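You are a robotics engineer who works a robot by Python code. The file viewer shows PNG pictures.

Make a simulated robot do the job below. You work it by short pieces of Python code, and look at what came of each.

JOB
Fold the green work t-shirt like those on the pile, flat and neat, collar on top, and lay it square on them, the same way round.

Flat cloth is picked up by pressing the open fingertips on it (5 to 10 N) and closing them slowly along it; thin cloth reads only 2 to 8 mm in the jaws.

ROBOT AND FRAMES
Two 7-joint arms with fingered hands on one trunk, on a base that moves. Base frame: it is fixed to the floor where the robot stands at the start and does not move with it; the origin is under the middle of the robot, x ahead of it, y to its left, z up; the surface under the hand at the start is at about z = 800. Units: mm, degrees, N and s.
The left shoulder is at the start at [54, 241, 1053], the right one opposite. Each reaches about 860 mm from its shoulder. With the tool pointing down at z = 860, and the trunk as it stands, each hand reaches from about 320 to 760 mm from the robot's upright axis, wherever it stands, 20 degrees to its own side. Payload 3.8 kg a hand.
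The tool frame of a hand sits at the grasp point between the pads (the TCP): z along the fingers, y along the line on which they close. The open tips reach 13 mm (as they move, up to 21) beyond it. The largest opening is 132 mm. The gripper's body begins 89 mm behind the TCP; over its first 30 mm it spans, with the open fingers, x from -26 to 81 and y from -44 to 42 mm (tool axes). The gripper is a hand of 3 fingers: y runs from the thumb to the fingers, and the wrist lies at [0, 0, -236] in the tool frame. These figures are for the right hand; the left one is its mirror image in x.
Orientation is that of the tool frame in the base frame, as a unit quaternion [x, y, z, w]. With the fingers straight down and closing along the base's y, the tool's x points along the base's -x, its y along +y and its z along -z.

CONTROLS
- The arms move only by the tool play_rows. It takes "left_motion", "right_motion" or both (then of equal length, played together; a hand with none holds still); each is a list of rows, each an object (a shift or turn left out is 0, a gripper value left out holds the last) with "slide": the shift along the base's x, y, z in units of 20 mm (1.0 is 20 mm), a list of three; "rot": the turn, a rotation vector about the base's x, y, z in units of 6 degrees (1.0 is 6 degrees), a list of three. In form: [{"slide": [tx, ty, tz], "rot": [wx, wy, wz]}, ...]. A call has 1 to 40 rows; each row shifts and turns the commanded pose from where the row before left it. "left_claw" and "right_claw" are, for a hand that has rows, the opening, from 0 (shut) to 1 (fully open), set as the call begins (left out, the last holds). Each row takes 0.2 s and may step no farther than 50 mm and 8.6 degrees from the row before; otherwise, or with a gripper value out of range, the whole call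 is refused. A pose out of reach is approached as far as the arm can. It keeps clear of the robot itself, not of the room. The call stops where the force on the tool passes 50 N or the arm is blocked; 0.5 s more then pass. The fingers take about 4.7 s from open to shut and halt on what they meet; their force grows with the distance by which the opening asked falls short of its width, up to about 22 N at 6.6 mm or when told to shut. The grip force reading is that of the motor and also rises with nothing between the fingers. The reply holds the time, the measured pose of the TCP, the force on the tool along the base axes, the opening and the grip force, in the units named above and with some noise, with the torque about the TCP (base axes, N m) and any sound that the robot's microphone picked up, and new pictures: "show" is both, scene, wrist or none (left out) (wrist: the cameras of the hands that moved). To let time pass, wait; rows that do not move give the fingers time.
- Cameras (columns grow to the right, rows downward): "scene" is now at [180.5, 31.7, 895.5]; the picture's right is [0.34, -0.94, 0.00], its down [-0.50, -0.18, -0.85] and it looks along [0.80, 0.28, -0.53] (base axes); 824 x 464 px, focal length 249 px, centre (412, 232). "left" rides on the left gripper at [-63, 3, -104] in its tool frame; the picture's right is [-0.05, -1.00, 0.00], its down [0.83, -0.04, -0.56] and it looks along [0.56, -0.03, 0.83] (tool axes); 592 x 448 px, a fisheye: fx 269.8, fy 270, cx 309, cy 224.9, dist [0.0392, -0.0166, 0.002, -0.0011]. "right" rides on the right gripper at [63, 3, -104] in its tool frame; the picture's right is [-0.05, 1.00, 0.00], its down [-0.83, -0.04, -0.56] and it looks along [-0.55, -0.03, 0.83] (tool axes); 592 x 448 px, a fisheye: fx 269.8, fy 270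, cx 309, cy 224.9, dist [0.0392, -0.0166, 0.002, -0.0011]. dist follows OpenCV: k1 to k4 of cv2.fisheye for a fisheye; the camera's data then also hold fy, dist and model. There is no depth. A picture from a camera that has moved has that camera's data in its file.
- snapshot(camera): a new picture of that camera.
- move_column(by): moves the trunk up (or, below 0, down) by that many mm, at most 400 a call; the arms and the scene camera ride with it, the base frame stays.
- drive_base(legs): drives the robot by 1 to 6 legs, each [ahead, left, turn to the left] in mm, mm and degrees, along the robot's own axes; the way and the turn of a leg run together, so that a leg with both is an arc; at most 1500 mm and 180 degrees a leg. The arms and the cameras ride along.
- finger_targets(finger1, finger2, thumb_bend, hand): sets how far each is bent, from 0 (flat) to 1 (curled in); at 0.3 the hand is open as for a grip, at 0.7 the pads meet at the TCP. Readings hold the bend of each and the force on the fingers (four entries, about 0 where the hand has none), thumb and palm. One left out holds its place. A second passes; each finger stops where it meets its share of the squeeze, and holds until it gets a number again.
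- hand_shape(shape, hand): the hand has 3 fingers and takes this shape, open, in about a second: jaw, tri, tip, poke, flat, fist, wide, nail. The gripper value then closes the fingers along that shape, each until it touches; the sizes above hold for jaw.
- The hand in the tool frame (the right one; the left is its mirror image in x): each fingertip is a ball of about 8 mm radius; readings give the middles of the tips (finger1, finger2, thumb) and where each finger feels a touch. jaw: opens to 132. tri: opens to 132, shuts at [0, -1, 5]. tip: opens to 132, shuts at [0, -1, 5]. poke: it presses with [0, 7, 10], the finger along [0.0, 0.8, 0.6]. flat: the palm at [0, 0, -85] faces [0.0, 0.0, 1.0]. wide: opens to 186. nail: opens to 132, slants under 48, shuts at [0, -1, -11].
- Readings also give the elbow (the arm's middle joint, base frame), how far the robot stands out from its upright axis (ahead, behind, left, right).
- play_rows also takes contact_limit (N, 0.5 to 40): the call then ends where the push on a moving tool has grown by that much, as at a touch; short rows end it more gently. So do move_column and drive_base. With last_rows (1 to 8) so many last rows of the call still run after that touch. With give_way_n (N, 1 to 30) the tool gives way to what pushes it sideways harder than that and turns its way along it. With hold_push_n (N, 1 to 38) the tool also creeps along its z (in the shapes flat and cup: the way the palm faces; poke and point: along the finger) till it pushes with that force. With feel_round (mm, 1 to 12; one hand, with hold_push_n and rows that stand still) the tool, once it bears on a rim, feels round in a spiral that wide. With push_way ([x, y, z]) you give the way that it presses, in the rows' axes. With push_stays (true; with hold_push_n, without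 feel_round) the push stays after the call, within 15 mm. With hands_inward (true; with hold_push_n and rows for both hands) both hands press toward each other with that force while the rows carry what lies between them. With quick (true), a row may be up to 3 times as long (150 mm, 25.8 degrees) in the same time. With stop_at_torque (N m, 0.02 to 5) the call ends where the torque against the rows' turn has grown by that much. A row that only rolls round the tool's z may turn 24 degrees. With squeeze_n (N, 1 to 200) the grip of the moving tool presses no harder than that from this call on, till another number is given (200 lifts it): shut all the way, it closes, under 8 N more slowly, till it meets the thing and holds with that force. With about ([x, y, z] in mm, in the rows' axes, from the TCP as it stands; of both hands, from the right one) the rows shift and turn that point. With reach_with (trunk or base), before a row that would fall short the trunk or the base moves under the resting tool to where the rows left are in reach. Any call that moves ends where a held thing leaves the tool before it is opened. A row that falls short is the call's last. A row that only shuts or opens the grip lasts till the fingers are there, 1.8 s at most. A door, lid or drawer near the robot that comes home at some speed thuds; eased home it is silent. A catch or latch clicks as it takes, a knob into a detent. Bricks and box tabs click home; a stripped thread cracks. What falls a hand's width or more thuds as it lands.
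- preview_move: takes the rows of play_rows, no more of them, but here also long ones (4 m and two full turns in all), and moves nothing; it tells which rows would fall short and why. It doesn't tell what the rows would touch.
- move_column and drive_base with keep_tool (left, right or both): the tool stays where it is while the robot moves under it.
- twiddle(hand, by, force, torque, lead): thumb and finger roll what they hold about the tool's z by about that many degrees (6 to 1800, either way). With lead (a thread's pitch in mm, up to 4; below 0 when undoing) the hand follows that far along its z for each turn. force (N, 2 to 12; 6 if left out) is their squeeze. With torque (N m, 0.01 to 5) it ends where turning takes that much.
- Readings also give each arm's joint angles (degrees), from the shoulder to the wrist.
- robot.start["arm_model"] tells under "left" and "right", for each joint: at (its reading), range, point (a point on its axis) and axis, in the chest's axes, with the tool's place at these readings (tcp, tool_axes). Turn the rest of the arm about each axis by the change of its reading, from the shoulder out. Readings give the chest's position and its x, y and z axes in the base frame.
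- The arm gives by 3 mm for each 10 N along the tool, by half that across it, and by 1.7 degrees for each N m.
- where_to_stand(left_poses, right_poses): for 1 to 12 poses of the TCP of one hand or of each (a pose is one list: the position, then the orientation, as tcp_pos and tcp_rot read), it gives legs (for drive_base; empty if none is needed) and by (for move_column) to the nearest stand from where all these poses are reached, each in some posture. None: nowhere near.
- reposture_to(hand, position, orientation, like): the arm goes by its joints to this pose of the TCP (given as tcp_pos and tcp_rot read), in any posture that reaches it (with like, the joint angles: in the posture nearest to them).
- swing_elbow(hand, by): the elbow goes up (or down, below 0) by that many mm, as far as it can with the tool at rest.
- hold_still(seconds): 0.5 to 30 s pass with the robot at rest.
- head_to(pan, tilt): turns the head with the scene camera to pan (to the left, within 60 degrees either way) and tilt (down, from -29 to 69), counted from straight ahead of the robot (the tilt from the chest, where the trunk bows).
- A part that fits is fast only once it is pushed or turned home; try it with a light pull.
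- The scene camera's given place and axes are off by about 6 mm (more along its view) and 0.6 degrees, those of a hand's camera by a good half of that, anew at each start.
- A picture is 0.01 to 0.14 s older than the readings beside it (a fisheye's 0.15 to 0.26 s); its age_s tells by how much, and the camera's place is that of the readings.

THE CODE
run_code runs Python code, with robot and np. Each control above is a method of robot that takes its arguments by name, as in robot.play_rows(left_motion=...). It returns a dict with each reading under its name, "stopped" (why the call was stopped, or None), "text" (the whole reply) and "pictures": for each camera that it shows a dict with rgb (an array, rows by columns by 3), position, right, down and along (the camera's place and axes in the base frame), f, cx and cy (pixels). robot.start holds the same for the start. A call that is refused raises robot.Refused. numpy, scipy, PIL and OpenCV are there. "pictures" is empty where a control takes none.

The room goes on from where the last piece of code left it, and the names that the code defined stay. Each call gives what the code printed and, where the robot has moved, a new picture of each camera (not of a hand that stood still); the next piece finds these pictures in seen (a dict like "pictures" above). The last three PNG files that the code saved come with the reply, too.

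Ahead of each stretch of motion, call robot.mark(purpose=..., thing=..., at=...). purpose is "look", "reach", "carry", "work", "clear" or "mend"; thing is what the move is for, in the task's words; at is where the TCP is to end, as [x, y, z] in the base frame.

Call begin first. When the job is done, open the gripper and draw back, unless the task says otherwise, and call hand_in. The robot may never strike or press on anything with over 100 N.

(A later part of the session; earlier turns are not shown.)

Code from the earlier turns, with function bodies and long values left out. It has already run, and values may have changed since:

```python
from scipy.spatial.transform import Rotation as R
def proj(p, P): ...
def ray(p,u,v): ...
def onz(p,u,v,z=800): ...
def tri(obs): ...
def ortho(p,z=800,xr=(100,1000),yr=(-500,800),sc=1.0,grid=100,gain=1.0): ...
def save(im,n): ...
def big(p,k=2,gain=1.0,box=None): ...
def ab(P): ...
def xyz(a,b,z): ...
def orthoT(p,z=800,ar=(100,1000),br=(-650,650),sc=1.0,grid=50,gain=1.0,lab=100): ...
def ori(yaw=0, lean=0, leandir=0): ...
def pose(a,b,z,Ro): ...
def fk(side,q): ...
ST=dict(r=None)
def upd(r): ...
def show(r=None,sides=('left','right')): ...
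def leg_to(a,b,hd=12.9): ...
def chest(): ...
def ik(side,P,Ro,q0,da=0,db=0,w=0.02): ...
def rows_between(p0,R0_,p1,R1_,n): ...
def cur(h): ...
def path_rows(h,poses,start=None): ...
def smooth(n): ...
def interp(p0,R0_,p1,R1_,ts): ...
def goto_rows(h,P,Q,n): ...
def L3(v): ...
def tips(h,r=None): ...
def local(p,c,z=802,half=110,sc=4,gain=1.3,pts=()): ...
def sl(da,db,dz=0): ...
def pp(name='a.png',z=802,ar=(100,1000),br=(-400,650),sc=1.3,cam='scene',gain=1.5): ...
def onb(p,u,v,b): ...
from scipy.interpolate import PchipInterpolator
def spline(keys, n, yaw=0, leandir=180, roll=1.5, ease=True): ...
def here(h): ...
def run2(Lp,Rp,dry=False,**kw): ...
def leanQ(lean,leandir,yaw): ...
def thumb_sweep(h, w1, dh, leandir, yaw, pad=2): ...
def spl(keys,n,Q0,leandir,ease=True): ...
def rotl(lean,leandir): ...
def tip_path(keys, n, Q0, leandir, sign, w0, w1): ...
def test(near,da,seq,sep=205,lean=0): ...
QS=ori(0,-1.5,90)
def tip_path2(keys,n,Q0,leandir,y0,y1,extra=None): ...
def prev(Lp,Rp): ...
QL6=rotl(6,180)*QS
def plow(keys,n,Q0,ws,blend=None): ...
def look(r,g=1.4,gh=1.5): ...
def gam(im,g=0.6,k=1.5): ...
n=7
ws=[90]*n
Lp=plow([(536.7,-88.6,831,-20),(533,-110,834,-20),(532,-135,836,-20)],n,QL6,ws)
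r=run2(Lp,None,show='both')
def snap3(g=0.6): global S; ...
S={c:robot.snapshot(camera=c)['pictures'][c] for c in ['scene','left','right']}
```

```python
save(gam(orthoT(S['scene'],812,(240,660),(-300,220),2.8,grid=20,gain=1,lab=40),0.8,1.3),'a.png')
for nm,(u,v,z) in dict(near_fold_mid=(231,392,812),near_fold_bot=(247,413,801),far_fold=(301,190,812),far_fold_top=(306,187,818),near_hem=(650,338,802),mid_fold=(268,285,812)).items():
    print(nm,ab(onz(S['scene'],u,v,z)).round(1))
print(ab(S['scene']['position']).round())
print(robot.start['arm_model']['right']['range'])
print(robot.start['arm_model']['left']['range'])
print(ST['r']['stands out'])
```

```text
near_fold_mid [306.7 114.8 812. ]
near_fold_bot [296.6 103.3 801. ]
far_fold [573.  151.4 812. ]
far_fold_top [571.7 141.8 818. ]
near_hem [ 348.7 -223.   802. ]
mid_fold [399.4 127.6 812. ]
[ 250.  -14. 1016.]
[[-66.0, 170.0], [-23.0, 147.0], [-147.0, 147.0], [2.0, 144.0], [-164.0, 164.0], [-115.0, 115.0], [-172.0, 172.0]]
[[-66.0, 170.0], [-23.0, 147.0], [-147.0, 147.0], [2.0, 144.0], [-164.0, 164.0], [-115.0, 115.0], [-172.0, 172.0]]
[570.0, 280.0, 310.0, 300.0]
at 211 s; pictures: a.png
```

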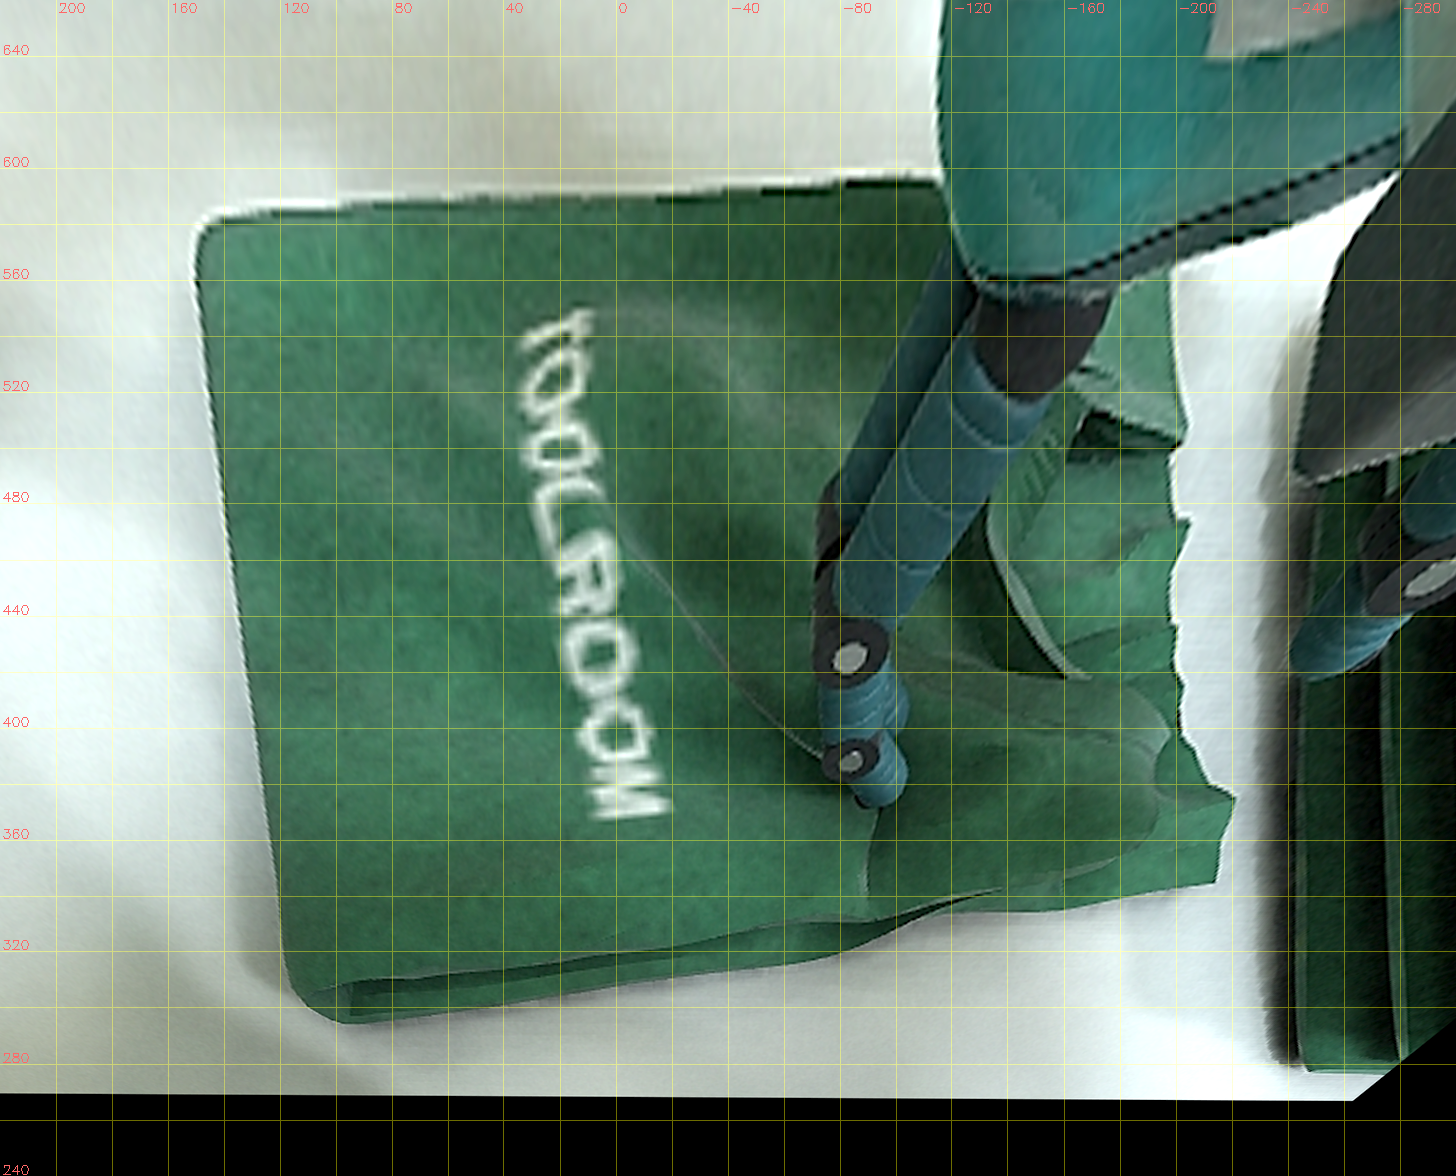

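```python
import types
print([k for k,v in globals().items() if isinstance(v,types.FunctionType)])
B0=ab([*ST['r']['robot x, y, heading'][:2],0])[:2]
def rel(seq,base):
    return [(xyz(a+B0[0]-base[0],b+B0[1]-base[1],z),rotl(la,180)*ori(yaw,lean-1.5,90)) for (a,b,z,lean,yaw,la) in seq]
def prevfull(Lp,Rp):
    t=robot.preview_move(left_motion=path_rows('left',Lp),right_motion=path_rows('right',Rp))['text']
    return '\n'.join(l[:260] for l in t.split('\n') if not 'fingertips at' in l)
def seqs(b1a,b2,la=0,zt=1185,lend=-50,ltop=-35):
    out=[]
    for off,aa in [(1,543),(0,340)]:
        bb=105+25*off
        s1=[(aa,bb-100,890,-10,4,la),(aa,bb,860,-3,7,la),(aa,bb,816,-3,7,la),(aa,bb-30,816,-3,7,la),(aa,60,900,-10,5,la),(aa,35,1000,-20,3,la),(aa,10,1100,-28,1,la),(aa,0,zt,ltop,0,la)]
        a2=aa-35
        s2=[(a2,b2[1]+15,zt,ltop,0,la),(a2,-500,zt,ltop,0,la),(a2,-620,zt-10,ltop,0,la),(a2,-540,1110,ltop-3,0,la),(a2,-450,1020,-42,0,la),(a2,-370,940,-46,0,la),(a2,-305,875,lend,0,la),(a2,-240,885,lend,0,la),(a2,-200,960,-25,0,la)]
        out.append(rel(s1,(b1a,-15))+rel(s2,b2))
    return out
for b1a,b2 in [(57,(22,-350)),(30,(-5,-350)),(10,(-25,-350)),(30,(-5,-400)),(30,(-5,-300))]:
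    print(b1a,b2,prevfull(*seqs(b1a,b2)))
```

```text
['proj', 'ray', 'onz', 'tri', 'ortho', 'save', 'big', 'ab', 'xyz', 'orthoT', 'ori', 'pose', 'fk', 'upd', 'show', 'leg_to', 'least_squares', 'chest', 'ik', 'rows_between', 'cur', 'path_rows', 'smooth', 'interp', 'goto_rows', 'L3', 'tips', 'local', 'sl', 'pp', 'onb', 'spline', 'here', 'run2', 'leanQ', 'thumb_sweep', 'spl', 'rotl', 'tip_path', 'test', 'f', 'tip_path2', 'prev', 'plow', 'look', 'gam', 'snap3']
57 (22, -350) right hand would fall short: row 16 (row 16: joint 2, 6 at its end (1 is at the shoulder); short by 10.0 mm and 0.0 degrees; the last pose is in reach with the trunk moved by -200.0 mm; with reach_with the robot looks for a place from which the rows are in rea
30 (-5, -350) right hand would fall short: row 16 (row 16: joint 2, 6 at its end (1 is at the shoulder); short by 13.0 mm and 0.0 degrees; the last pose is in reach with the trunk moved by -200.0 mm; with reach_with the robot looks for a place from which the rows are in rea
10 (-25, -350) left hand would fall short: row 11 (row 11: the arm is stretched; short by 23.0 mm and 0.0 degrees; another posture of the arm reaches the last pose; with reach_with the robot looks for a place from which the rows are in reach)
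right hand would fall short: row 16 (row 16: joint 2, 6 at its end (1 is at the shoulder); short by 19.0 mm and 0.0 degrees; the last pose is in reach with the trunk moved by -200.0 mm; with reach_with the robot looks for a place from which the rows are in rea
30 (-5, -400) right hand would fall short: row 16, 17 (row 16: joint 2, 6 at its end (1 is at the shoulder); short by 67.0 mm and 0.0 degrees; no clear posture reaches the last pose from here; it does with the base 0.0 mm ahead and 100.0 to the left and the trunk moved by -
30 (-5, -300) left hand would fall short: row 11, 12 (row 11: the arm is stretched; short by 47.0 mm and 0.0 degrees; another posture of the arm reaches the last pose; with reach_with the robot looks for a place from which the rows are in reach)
at 211 s; pictures: scene
```

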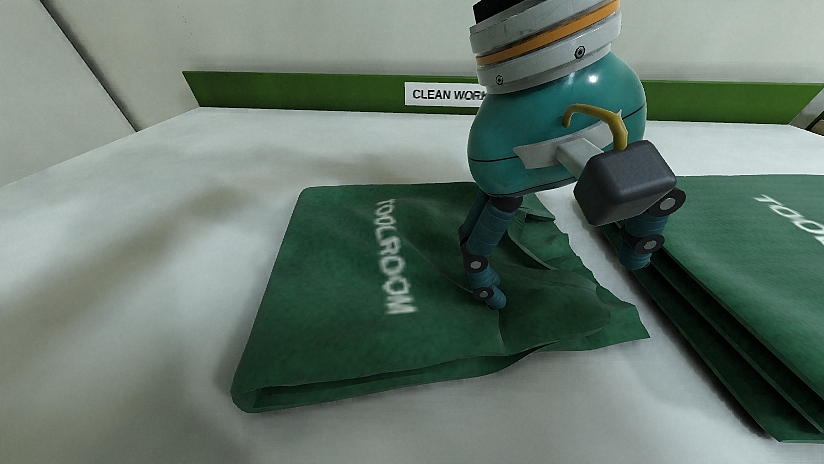

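```python
def Qf(lean,yaw,la=0): return rotl(la,180)*R.from_euler('z',yaw,degrees=True)*ori(0,lean-1.5,90)
def path6(h,keys,n,ease=True,first=None):
    # keys: a,b,z,lean,yaw,la ; starts at the present pose
    K=np.array(keys,float); f=PchipInterpolator(np.linspace(0,1,len(K)),K)
    ts=smooth(n) if ease else np.arange(1,n+1)/n
    return [(xyz(*k[:3]),Qf(*k[3:])) for k in f(ts)]
print(np.degrees((Qf(-20,0,6)*cur('right')[1].inv()).as_rotvec()),np.degrees((Qf(-20,0,6)*cur('left')[1].inv()).as_rotvec()))
n=14
Rp=path6('right',[(*here('right'),-20,0,6),(380,-118,877,-16,1,5),(358,10,878,-8,5,2),(340,107,848,-3,7,0)],n)
L0=here('left')
Lp=path6('left',[(*L0,-20,0,6),(531,-176,874,-20,0,6),(510,-158,876,-20,0,6),(468,-150,868,-20,0,6)],n)
print(prevfull(Lp,Rp))
Rq=[(xyz(340,107,814),Qf(-3,7,0))]*3
Lq=[(xyz(468,-150,860),Qf(-20,0,6)),(xyz(468,-190,860),Qf(-20,0,6)),(xyz(468,-225,860),Qf(-20,0,6))]
print(prevfull(Lp+Lq,Rp+Rq))
```

```text
[0.3429643  0.37626986 2.21659655] [-0.29092693  0.52896341  2.3317888 ]
every row is in reach
every row is in reach
at 211 s; pictures: scene
```

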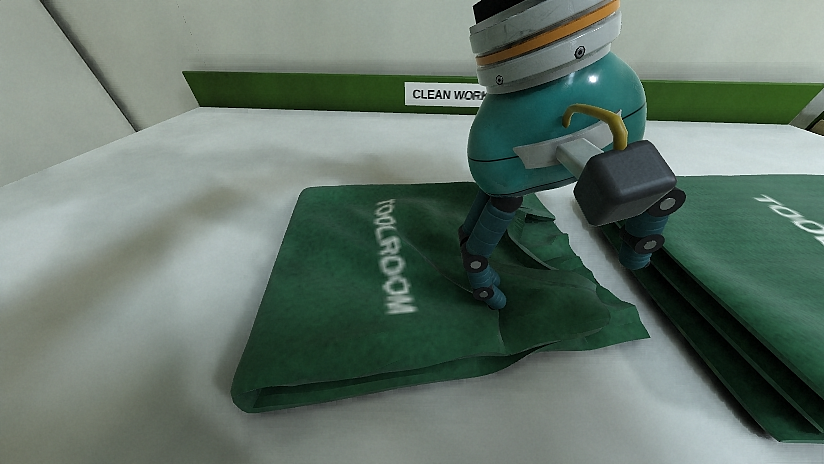

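```python
def Qf(lean,yaw,la=0): return R.from_euler('z',yaw,degrees=True)*rotl(lean,90)*rotl(la,180)*QS
Rp=path6('right',[(*here('right'),-20,0,6),(380,-118,877,-16,1,5),(358,10,878,-8,5,2),(340,107,848,-3,7,0)],n)
Lp=path6('left',[(*L0,-20,0,6),(531,-176,874,-20,0,6),(510,-158,876,-20,0,6),(468,-150,868,-20,0,6)],n)
robot.mark(purpose="reach",thing="green t-shirt: near corner of the fold, to steady it",at=L3(xyz(340,107,814)))
r=run2(Lp,Rp,right_claw=40/132,show='both')
if r:
    snap3()
    T=[ab(t) for t in tips('right')]; print(np.round(T,1))
    save(np.hstack([gam(local(S['right'],(350,100),812,90,4.4,1,T),0.8,1.3),gam(local(S['left'],(480,-130),828,90,4.4,1,[ab(t) for t in tips('left')]),0.7,1.5)]),'c.png')
```

```text
t 214.7 stopped None
left ab [ 468.8 -149.4  867.7] z [-0.1  -0.37 -0.92] y [-0.01  0.93 -0.37] F [ 0.4 -0.1  0.2] w 87.8 g 0.0 
   tips [[-12.5, 53.2, 4.8], [11.7, 53.0, 4.6], [-0.1, -54.1, 4.0]] ff [0.0, 0.1, 0.1, 0.1, 0.1, 0.0] 
   q [91.2, 23.7, -77.1, 86.1, -89.0, 63.9, -12.4] elb [ 419.  225. 1121.]
right ab [339.5 107.1 848.1] z [ 0.01 -0.08 -1.  ] y [-0.12  0.99 -0.08] F [ 0.4 -0.4  0.5] w 39.1 g 0.0 
   tips [[11.0, 28.1, 4.7], [-12.0, 28.8, 6.5], [0.6, -29.5, 3.9]] ff [0.0, 0.1, 0.0, 0.1, 0.1, 0.1] 
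   q [133.9, 2.1, -114.2, 96.9, 118.2, -45.9, 4.6] elb [ 353.  -83. 1298.]
base ab [ 57. -15.] 18.1 chest [  56.  -13. 1166.] [0.928, 0.3026, -0.2173] [-461.0, 21.0]
[[325.2 133.2 841.2]
 [347.9 136.6 839.4]
 [342.5  77.6 846.5]]
at 215 s; pictures: scene, right, left, a.png, b.png, c.png
```

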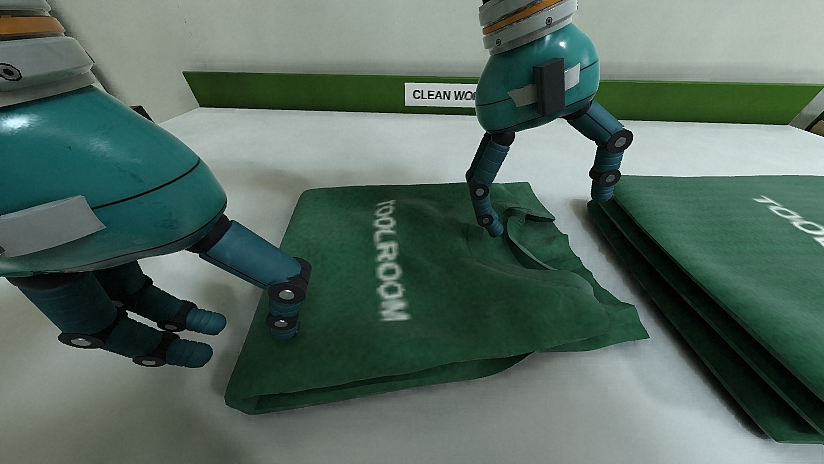

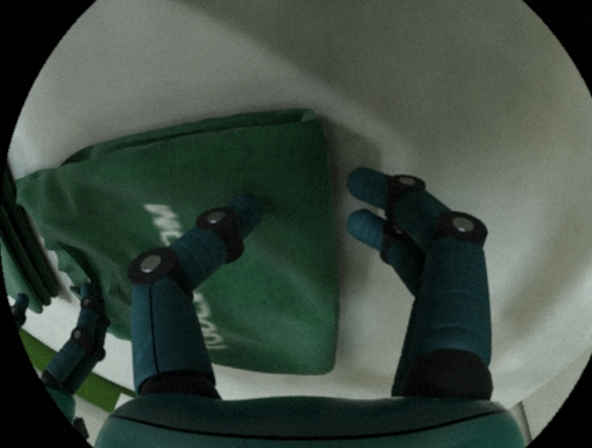

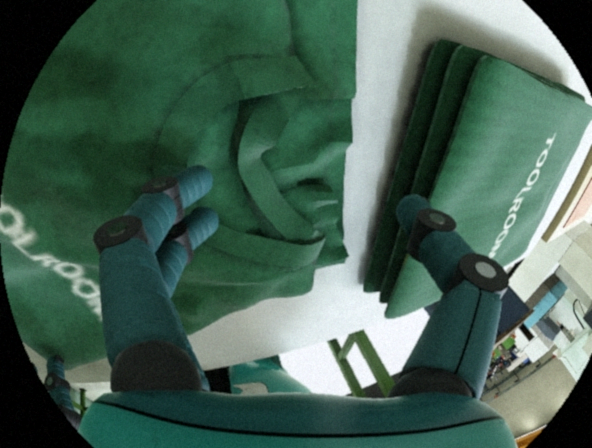

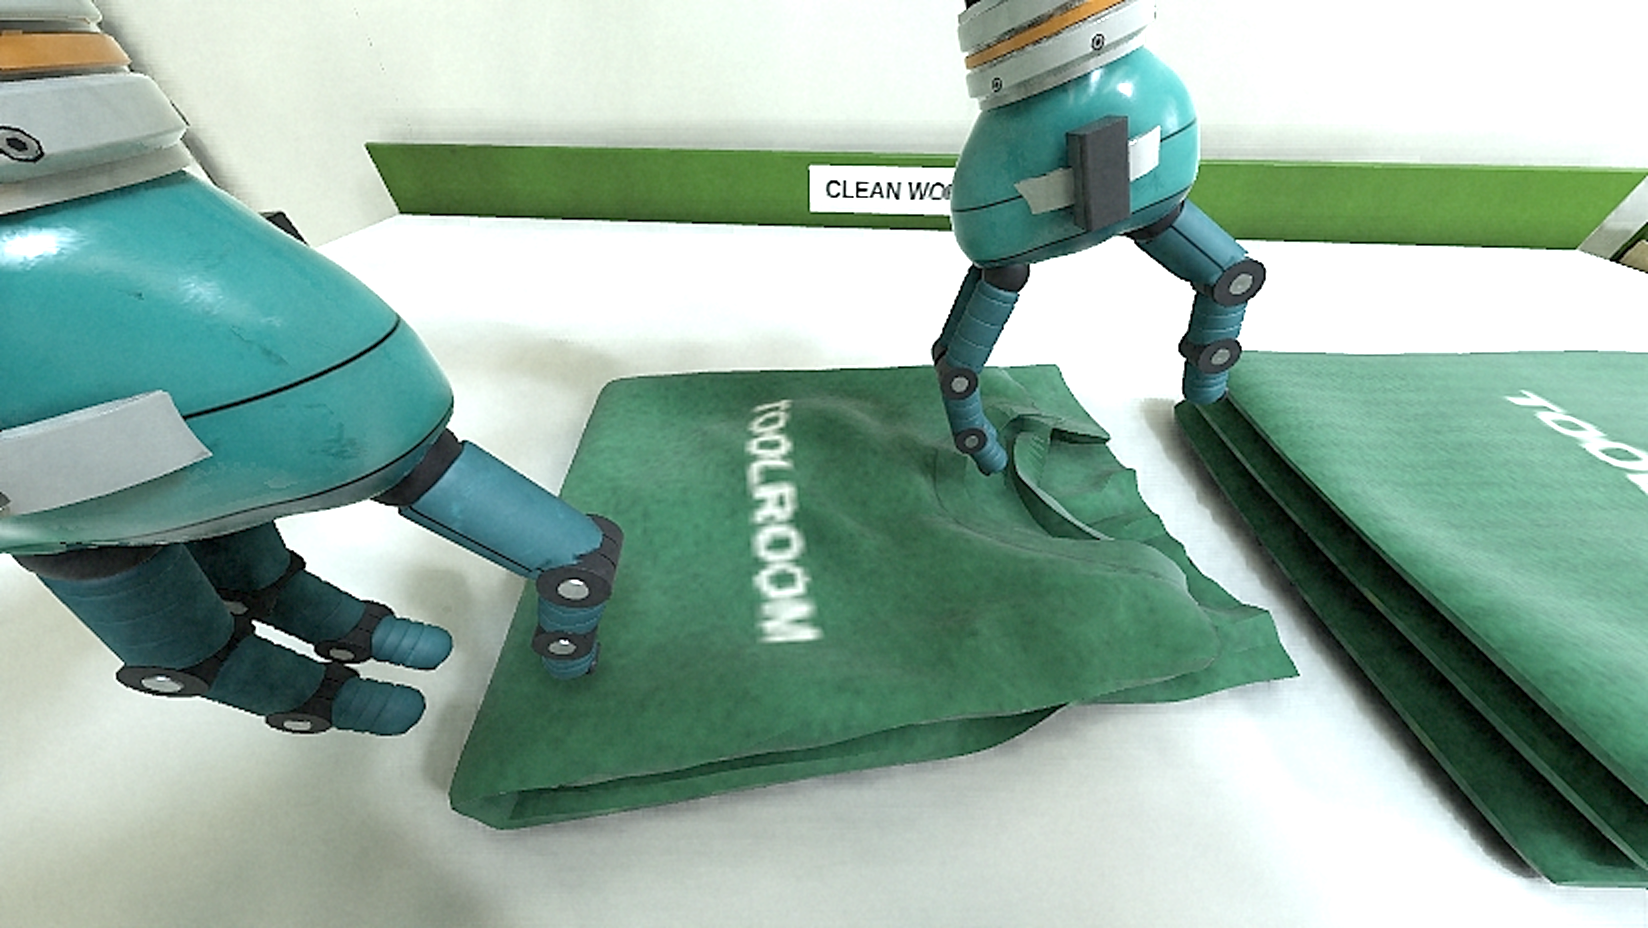

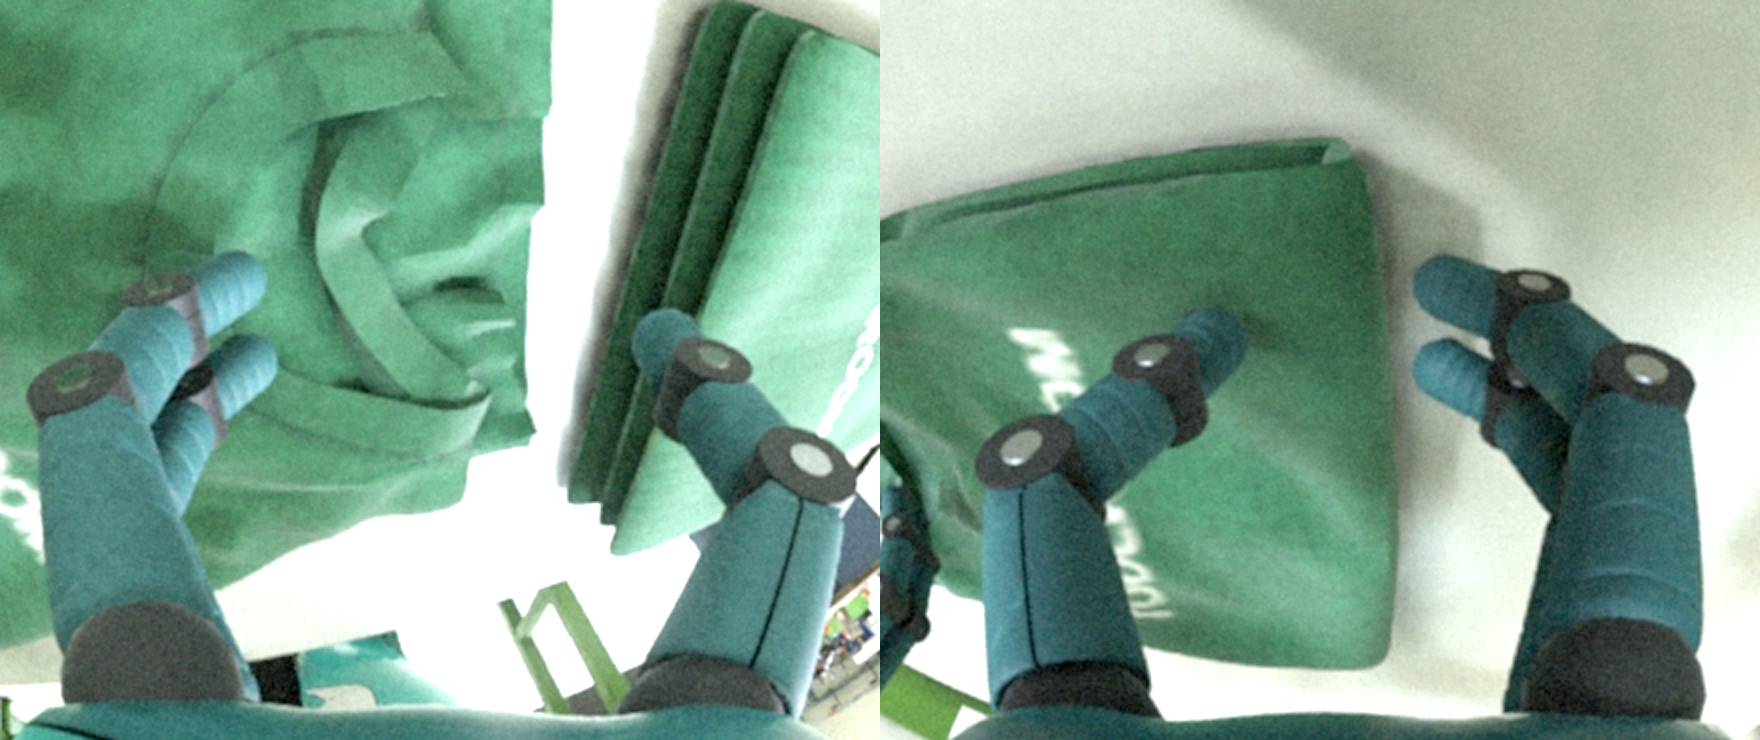

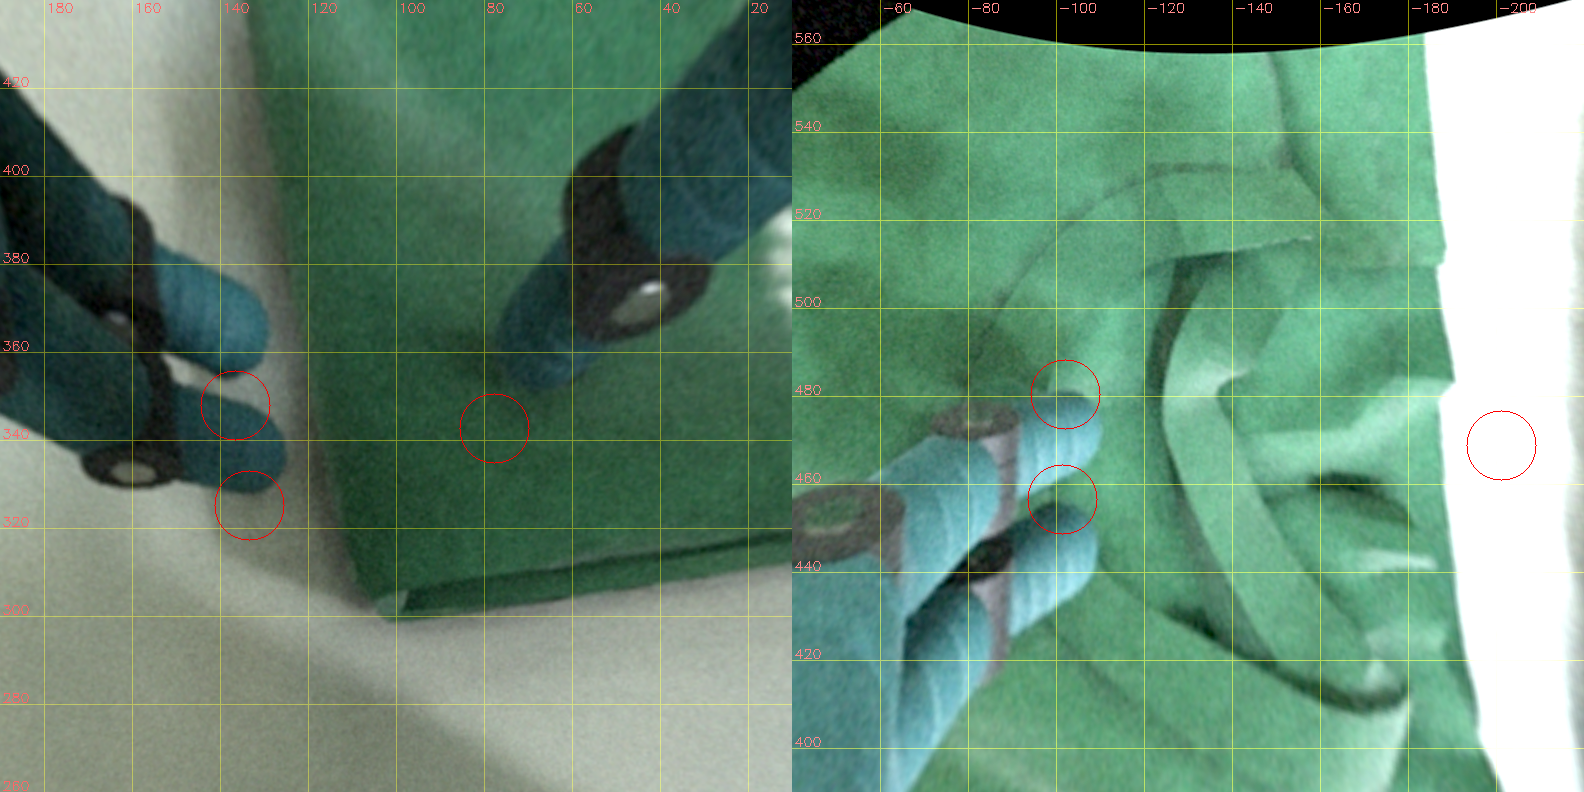

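```python
n=8
Rp=path6('right',[(*here('right'),-3,7,0),(340,105,822,-2.5,7,0),(340,105,809,-2.5,7,0)],n,ease=False)
Lp=path6('left',[(*here('left'),-20,0,6),(467,-151,863,-20,0,6),(466,-154,859,-20,0,6)],n,ease=False)
r=run2(Lp,Rp,contact_limit=3,show='both')
if r:
    snap3()
    for h in ['left','right']: print(h,[ab(t).round(1) for t in tips(h)])
```

```text
t 216.9 stopped stopped in row 7 (right hand): the force on the tool changed by as much as was asked; the commanded pose now lies on the row's line, as far along as the tool got
left ab [ 465.7 -152.7  861.5] z [-0.1  -0.37 -0.92] y [-0.    0.93 -0.37] F [0.3 0.3 0.2] w 87.8 g 0.1 
   tips [[-12.5, 53.2, 4.8], [11.7, 53.0, 4.6], [-0.1, -54.1, 4.0]] ff [0.0, 0.0, 0.1, 0.0, 0.0, 0.0] 
   q [90.8, 23.0, -77.5, 85.7, -89.6, 63.4, -12.1] elb [ 419.  222. 1118.]
right ab [340.8 104.2 816.9] z [ 0.01 -0.07 -1.  ] y [-0.12  0.99 -0.07] F [-0.1 -0.4  3.4] w 39.5 g 0.1 
   tips [[11.0, 28.1, 4.7], [-12.0, 28.8, 6.5], [0.6, -29.5, 3.9]] ff [0.1, 0.0, 0.1, 0.0, 0.0, 0.0] 
   q [130.6, -0.3, -116.9, 95.4, 115.0, -43.3, 6.2] elb [ 357.  -77. 1276.]
base ab [ 57. -15.] 18.1 chest [  55.  -13. 1166.] [0.9281, 0.3026, -0.2171] [-461.0, 20.0]
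left [array([ 477.4, -105.4,  836.3]), array([ 453.4, -104.7,  838.9]), array([ 465.6, -204.5,  877.7])]
right [array([326.6, 130.4, 810.1]), array([349.3, 133.8, 808.4]), array([343.9,  74.7, 815.2])]
at 217 s; pictures: scene, right, left, a.png, b.png
```

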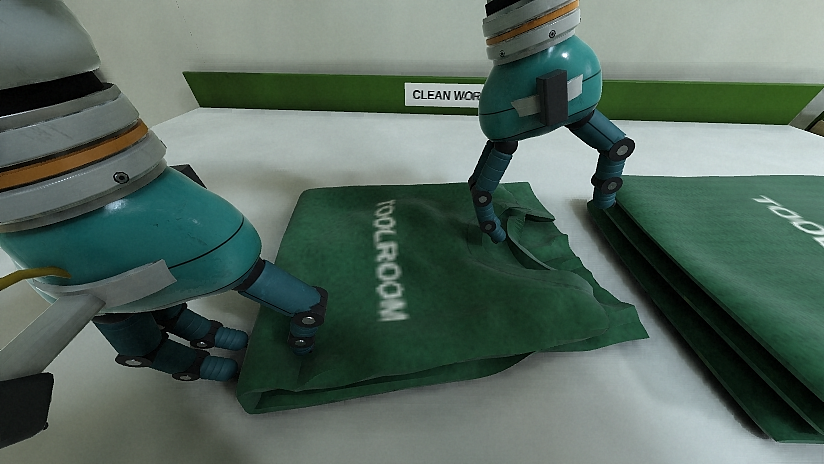

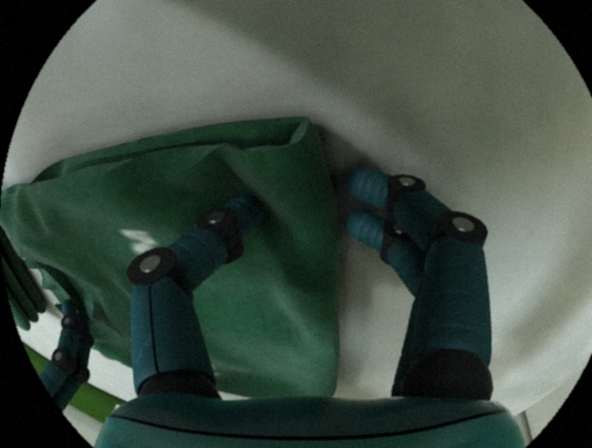

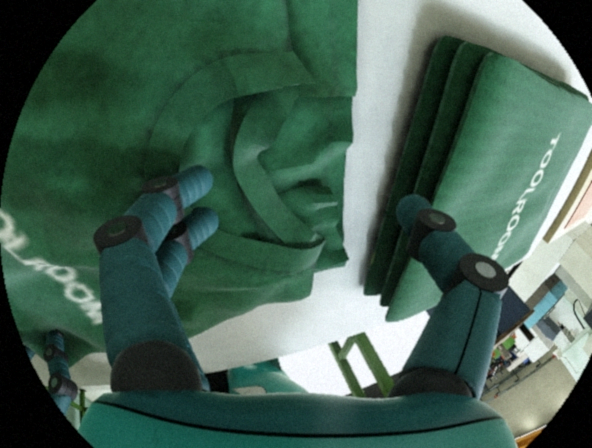

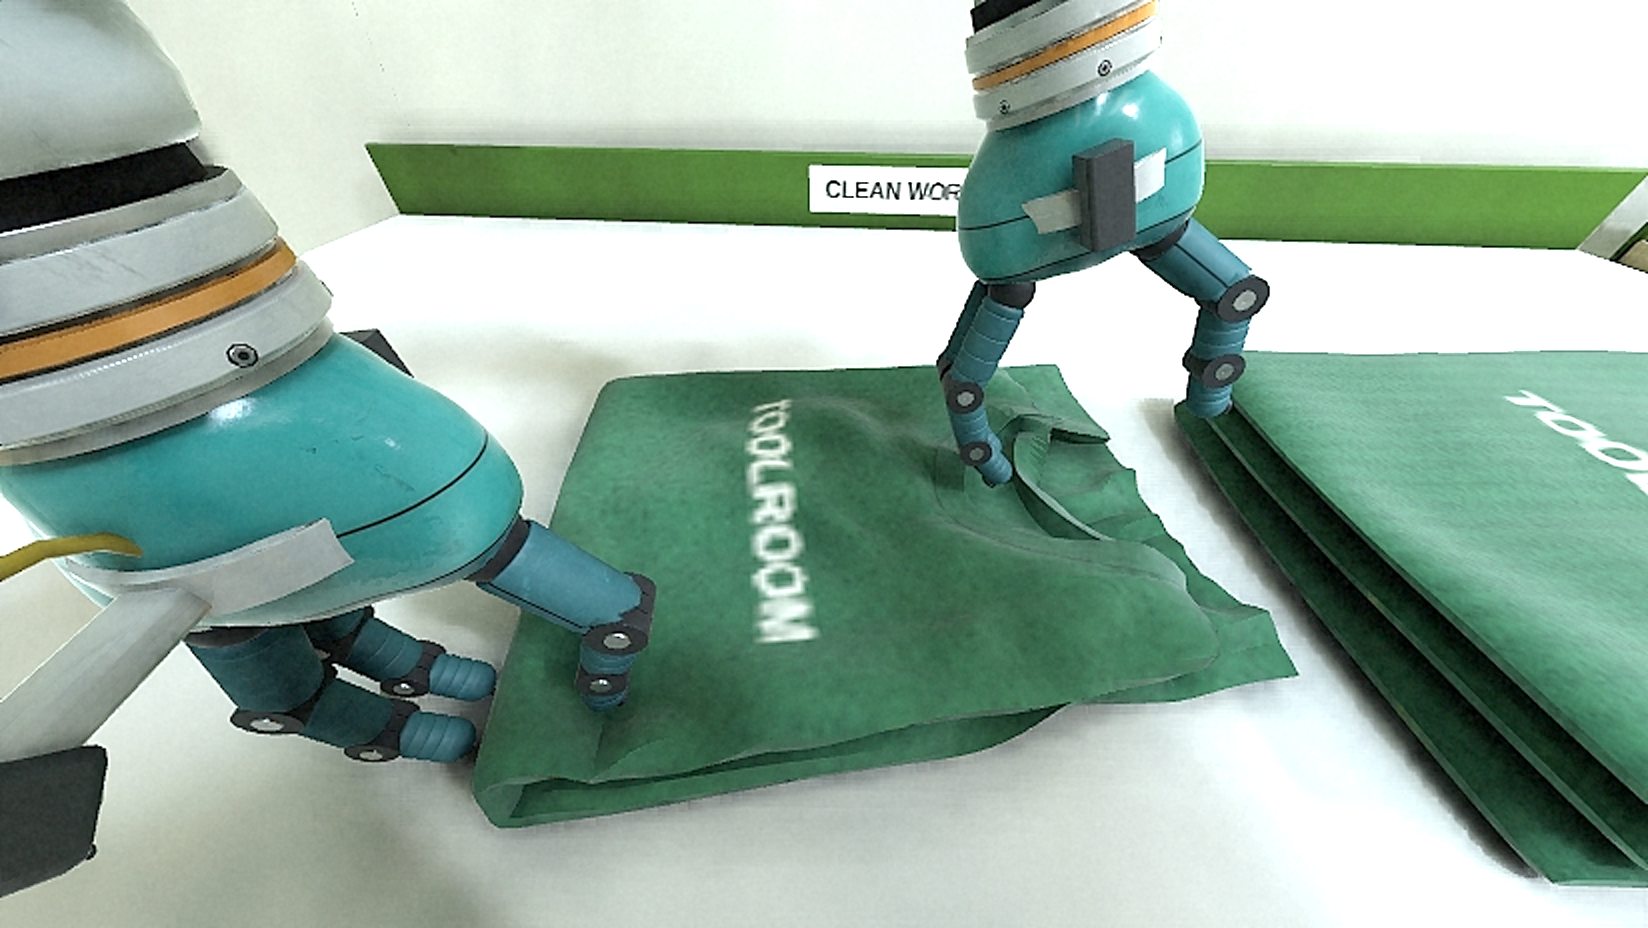

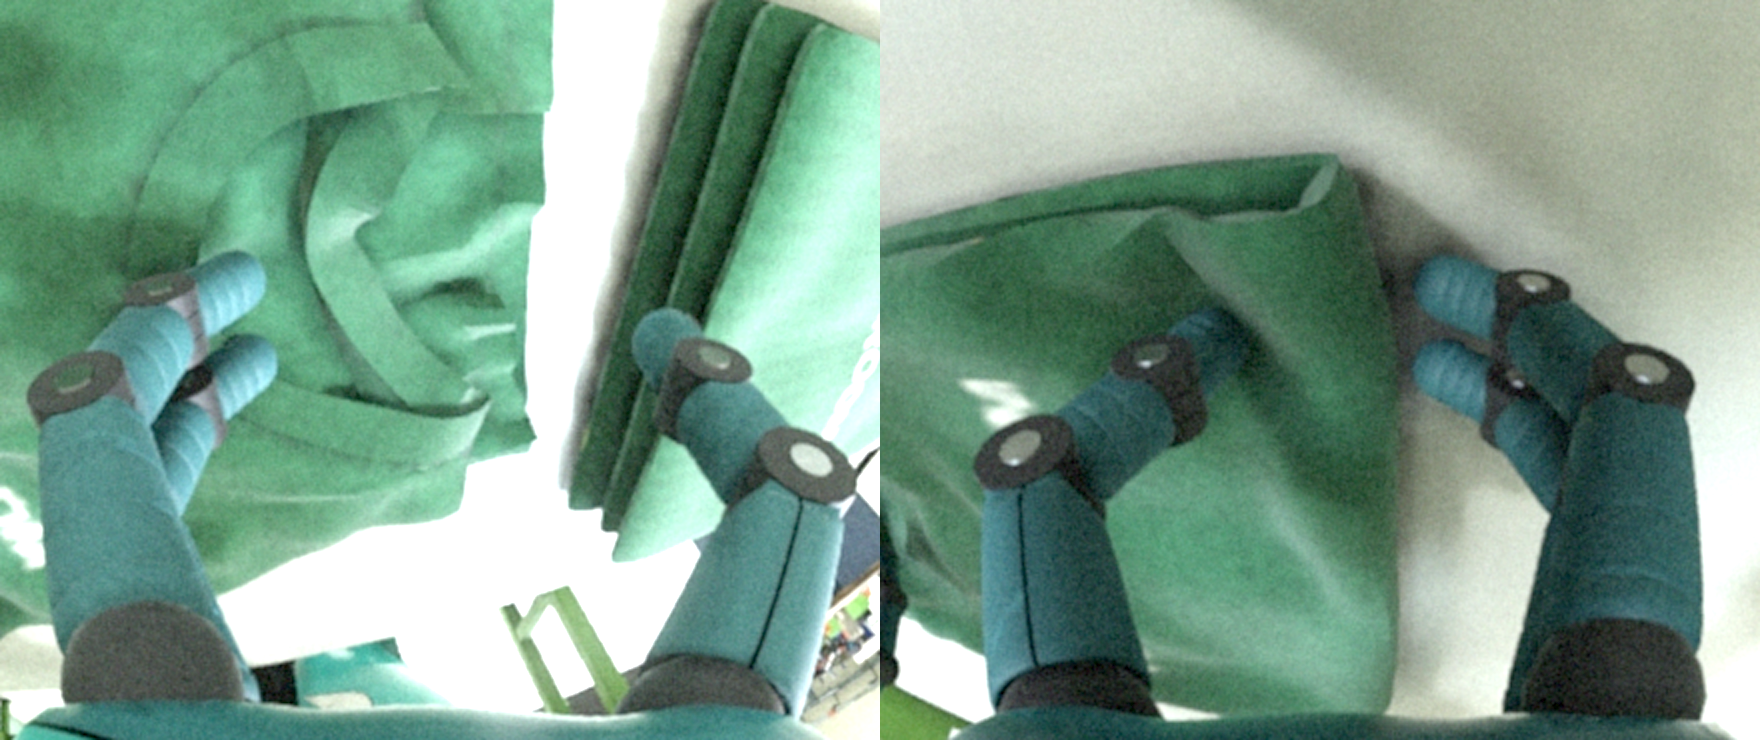

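```python
robot.mark(purpose="work",thing="green t-shirt: stroke the collar band flat",at=L3(xyz(467,-205,859)))
n=9
Lp=plow([(465.5,-105,837.6,-20),(467,-122,834,-20),(468,-140,833.5,-20),(468,-158,833.5,-20)],n,QL6,[90]*n)
r=run2(Lp,None,show='both')
if r:
    snap3()
    for h in ['left']: print(h,[ab(t).round(1) for t in tips(h)])
```

```text
t 219.1 stopped None
left ab [ 469.4 -205.3  857.1] z [-0.1  -0.37 -0.92] y [-0.    0.93 -0.37] F [0.3 0.3 0.1] w 87.8 g 0.0 
   tips [[-12.5, 53.2, 4.8], [11.7, 53.0, 4.6], [-0.1, -54.1, 4.0]] ff [0.0, 0.0, 0.1, 0.1, 0.0, 0.1] 
   q [92.8, 13.3, -77.2, 73.9, -88.8, 63.7, -14.3] elb [ 413.  166. 1114.]
right ab [340.8 104.2 816.9] z [ 0.01 -0.07 -1.  ] y [-0.12  0.99 -0.07] F [-0.  -0.7  3.2] w 39.5 g 0.1 
   tips [[11.0, 28.1, 4.7], [-12.0, 28.8, 6.5], [0.6, -29.5, 3.9]] ff [0.0, 0.0, 0.0, 0.0, 0.0, 0.0] 
   q [130.7, -0.3, -116.9, 95.4, 115.0, -43.3, 6.2] elb [ 357.  -77. 1276.]
base ab [ 57. -15.] 18.1 chest [  55.  -13. 1166.] [0.928, 0.3026, -0.2171] [-461.0, 20.0]
left [array([ 481.1, -158. ,  831.9]), array([ 457.1, -157.3,  834.5]), array([ 469.3, -257. ,  873.3])]
at 219 s; pictures: scene, left, a.png, b.png
```

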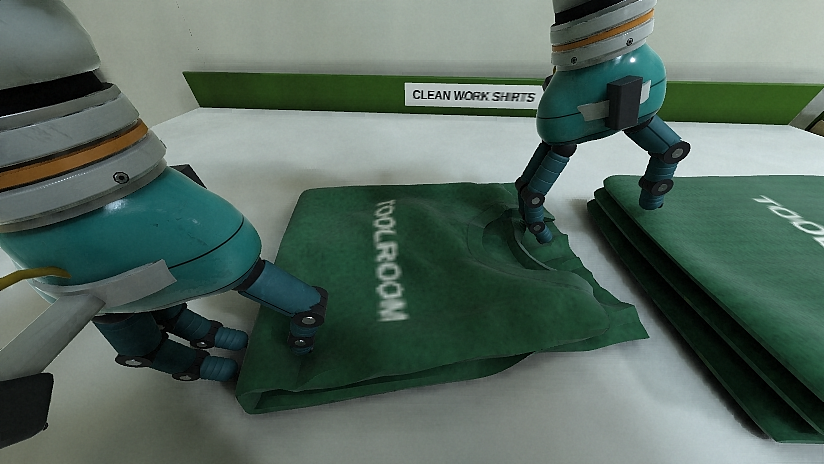

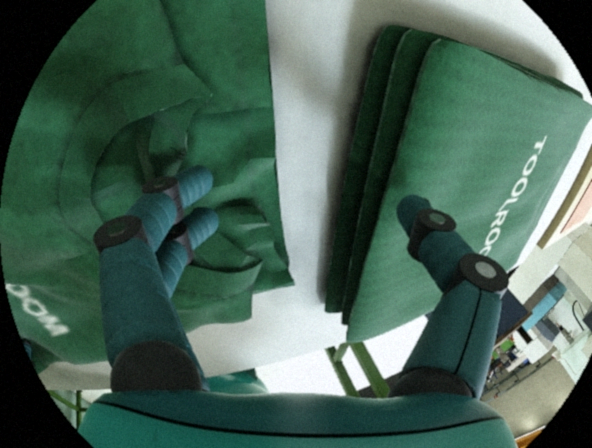

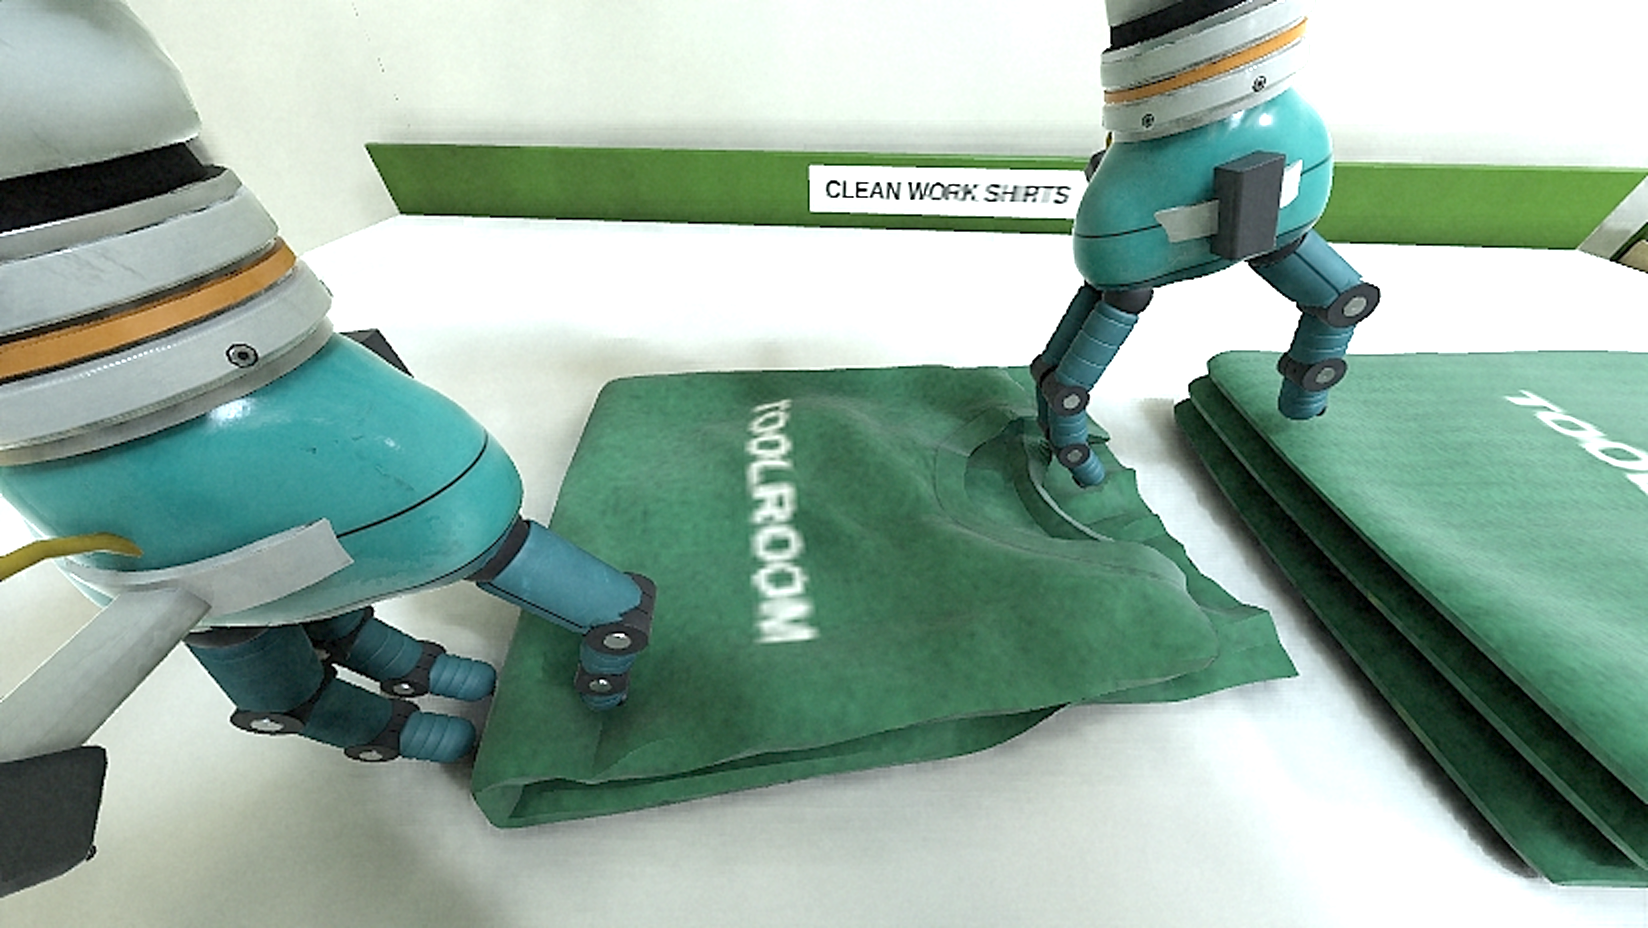

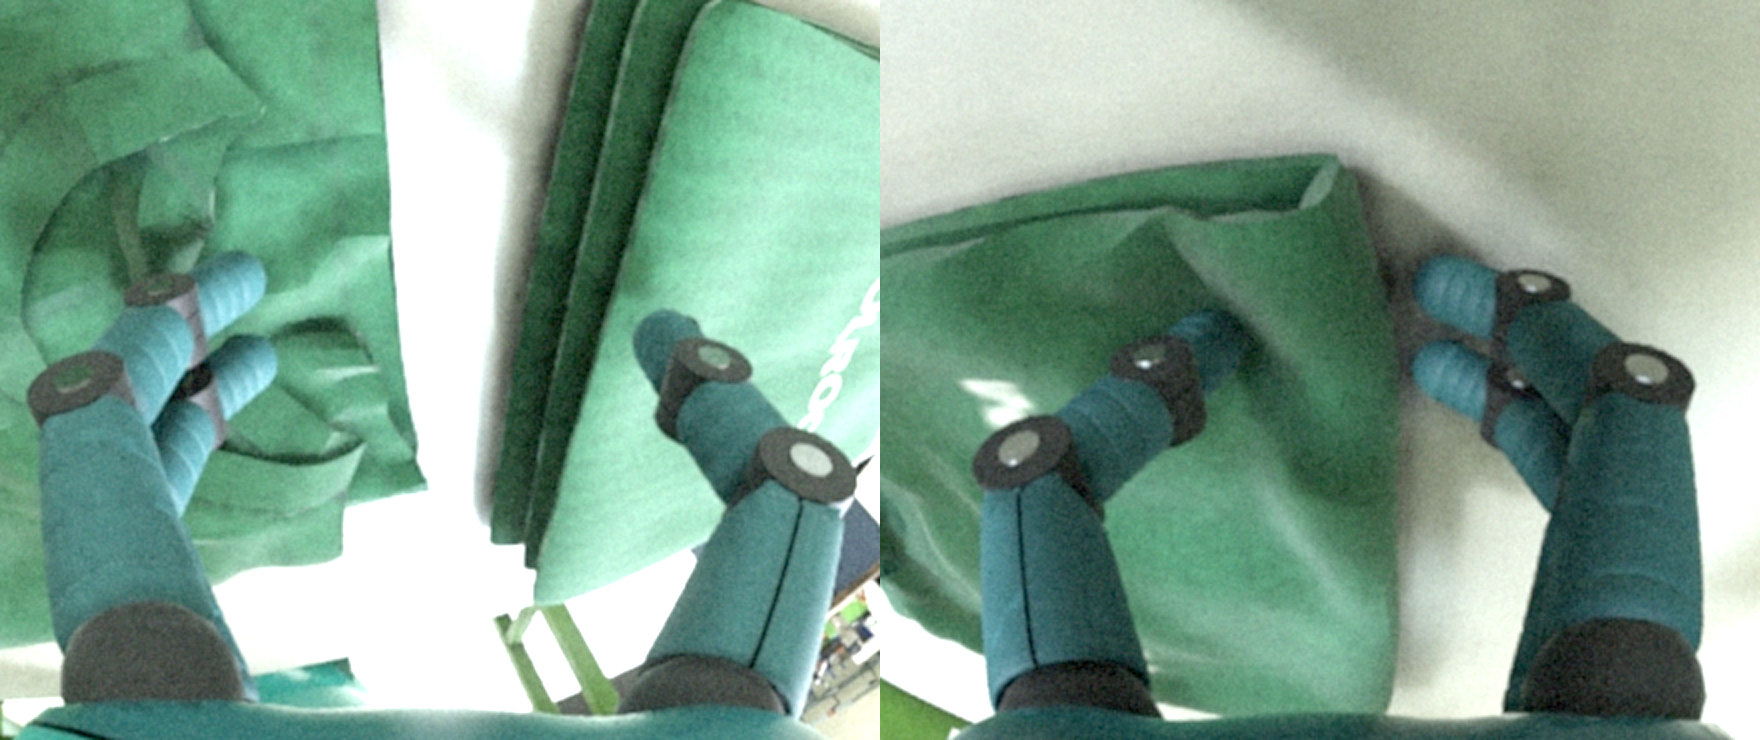

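```python
robot.mark(purpose="reach",thing="green t-shirt: far corner of the fold",at=L3(xyz(541,130,821)))
n=16
Lp=path6('left',[(*here('left'),-20,0,6),(474,-196,884,-17,1,5),(505,-70,888,-11,3,3),(533,70,878,-5,6,1),(541,130,852,-2.5,7,0)],n)
r=run2(Lp,None,left_claw=40/132,show='both')
if r:
    snap3()
    T=[ab(t) for t in tips('left')]; print(np.round(T,1))
    save(gam(local(S['left'],(530,120),815,90,5,1,T),0.8,1.3),'c.png')
```

```text
t 222.8 stopped None
left ab [541.2 130.4 852.2] z [ 0.   -0.07 -1.  ] y [-0.12  0.99 -0.07] F [0.4 0.1 0.4] w 40.7 g 0.1 
   tips [[-12.4, 28.1, 5.1], [12.8, 26.8, 4.8], [-0.6, -28.6, 3.9]] ff [0.1, 0.0, 0.0, 0.0, 0.0, 0.1] 
   q [87.5, 54.5, -81.1, 97.2, -91.8, 73.0, -21.8] elb [ 379.  388. 1159.]
right ab [340.8 104.2 816.9] z [ 0.01 -0.07 -1.  ] y [-0.12  0.99 -0.07] F [ 0.2 -0.7  2.7] w 40.3 g 0.0 
   tips [[11.0, 28.1, 4.7], [-12.0, 28.8, 6.5], [0.6, -29.5, 3.9]] ff [0.0, 0.1, 0.0, 0.0, 0.1, 0.0] 
   q [130.7, -0.3, -116.9, 95.5, 114.9, -43.2, 6.2] elb [ 357.  -77. 1276.]
base ab [ 57. -15.] 18.1 chest [  55.  -13. 1166.] [0.9281, 0.3026, -0.2171] [-461.0, 20.0]
[[550.3 159.3 845.1]
 [525.4 155.2 845.6]
 [545.2 101.9 850.3]]
at 223 s; pictures: scene, left, a.png, b.png, c.png
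```

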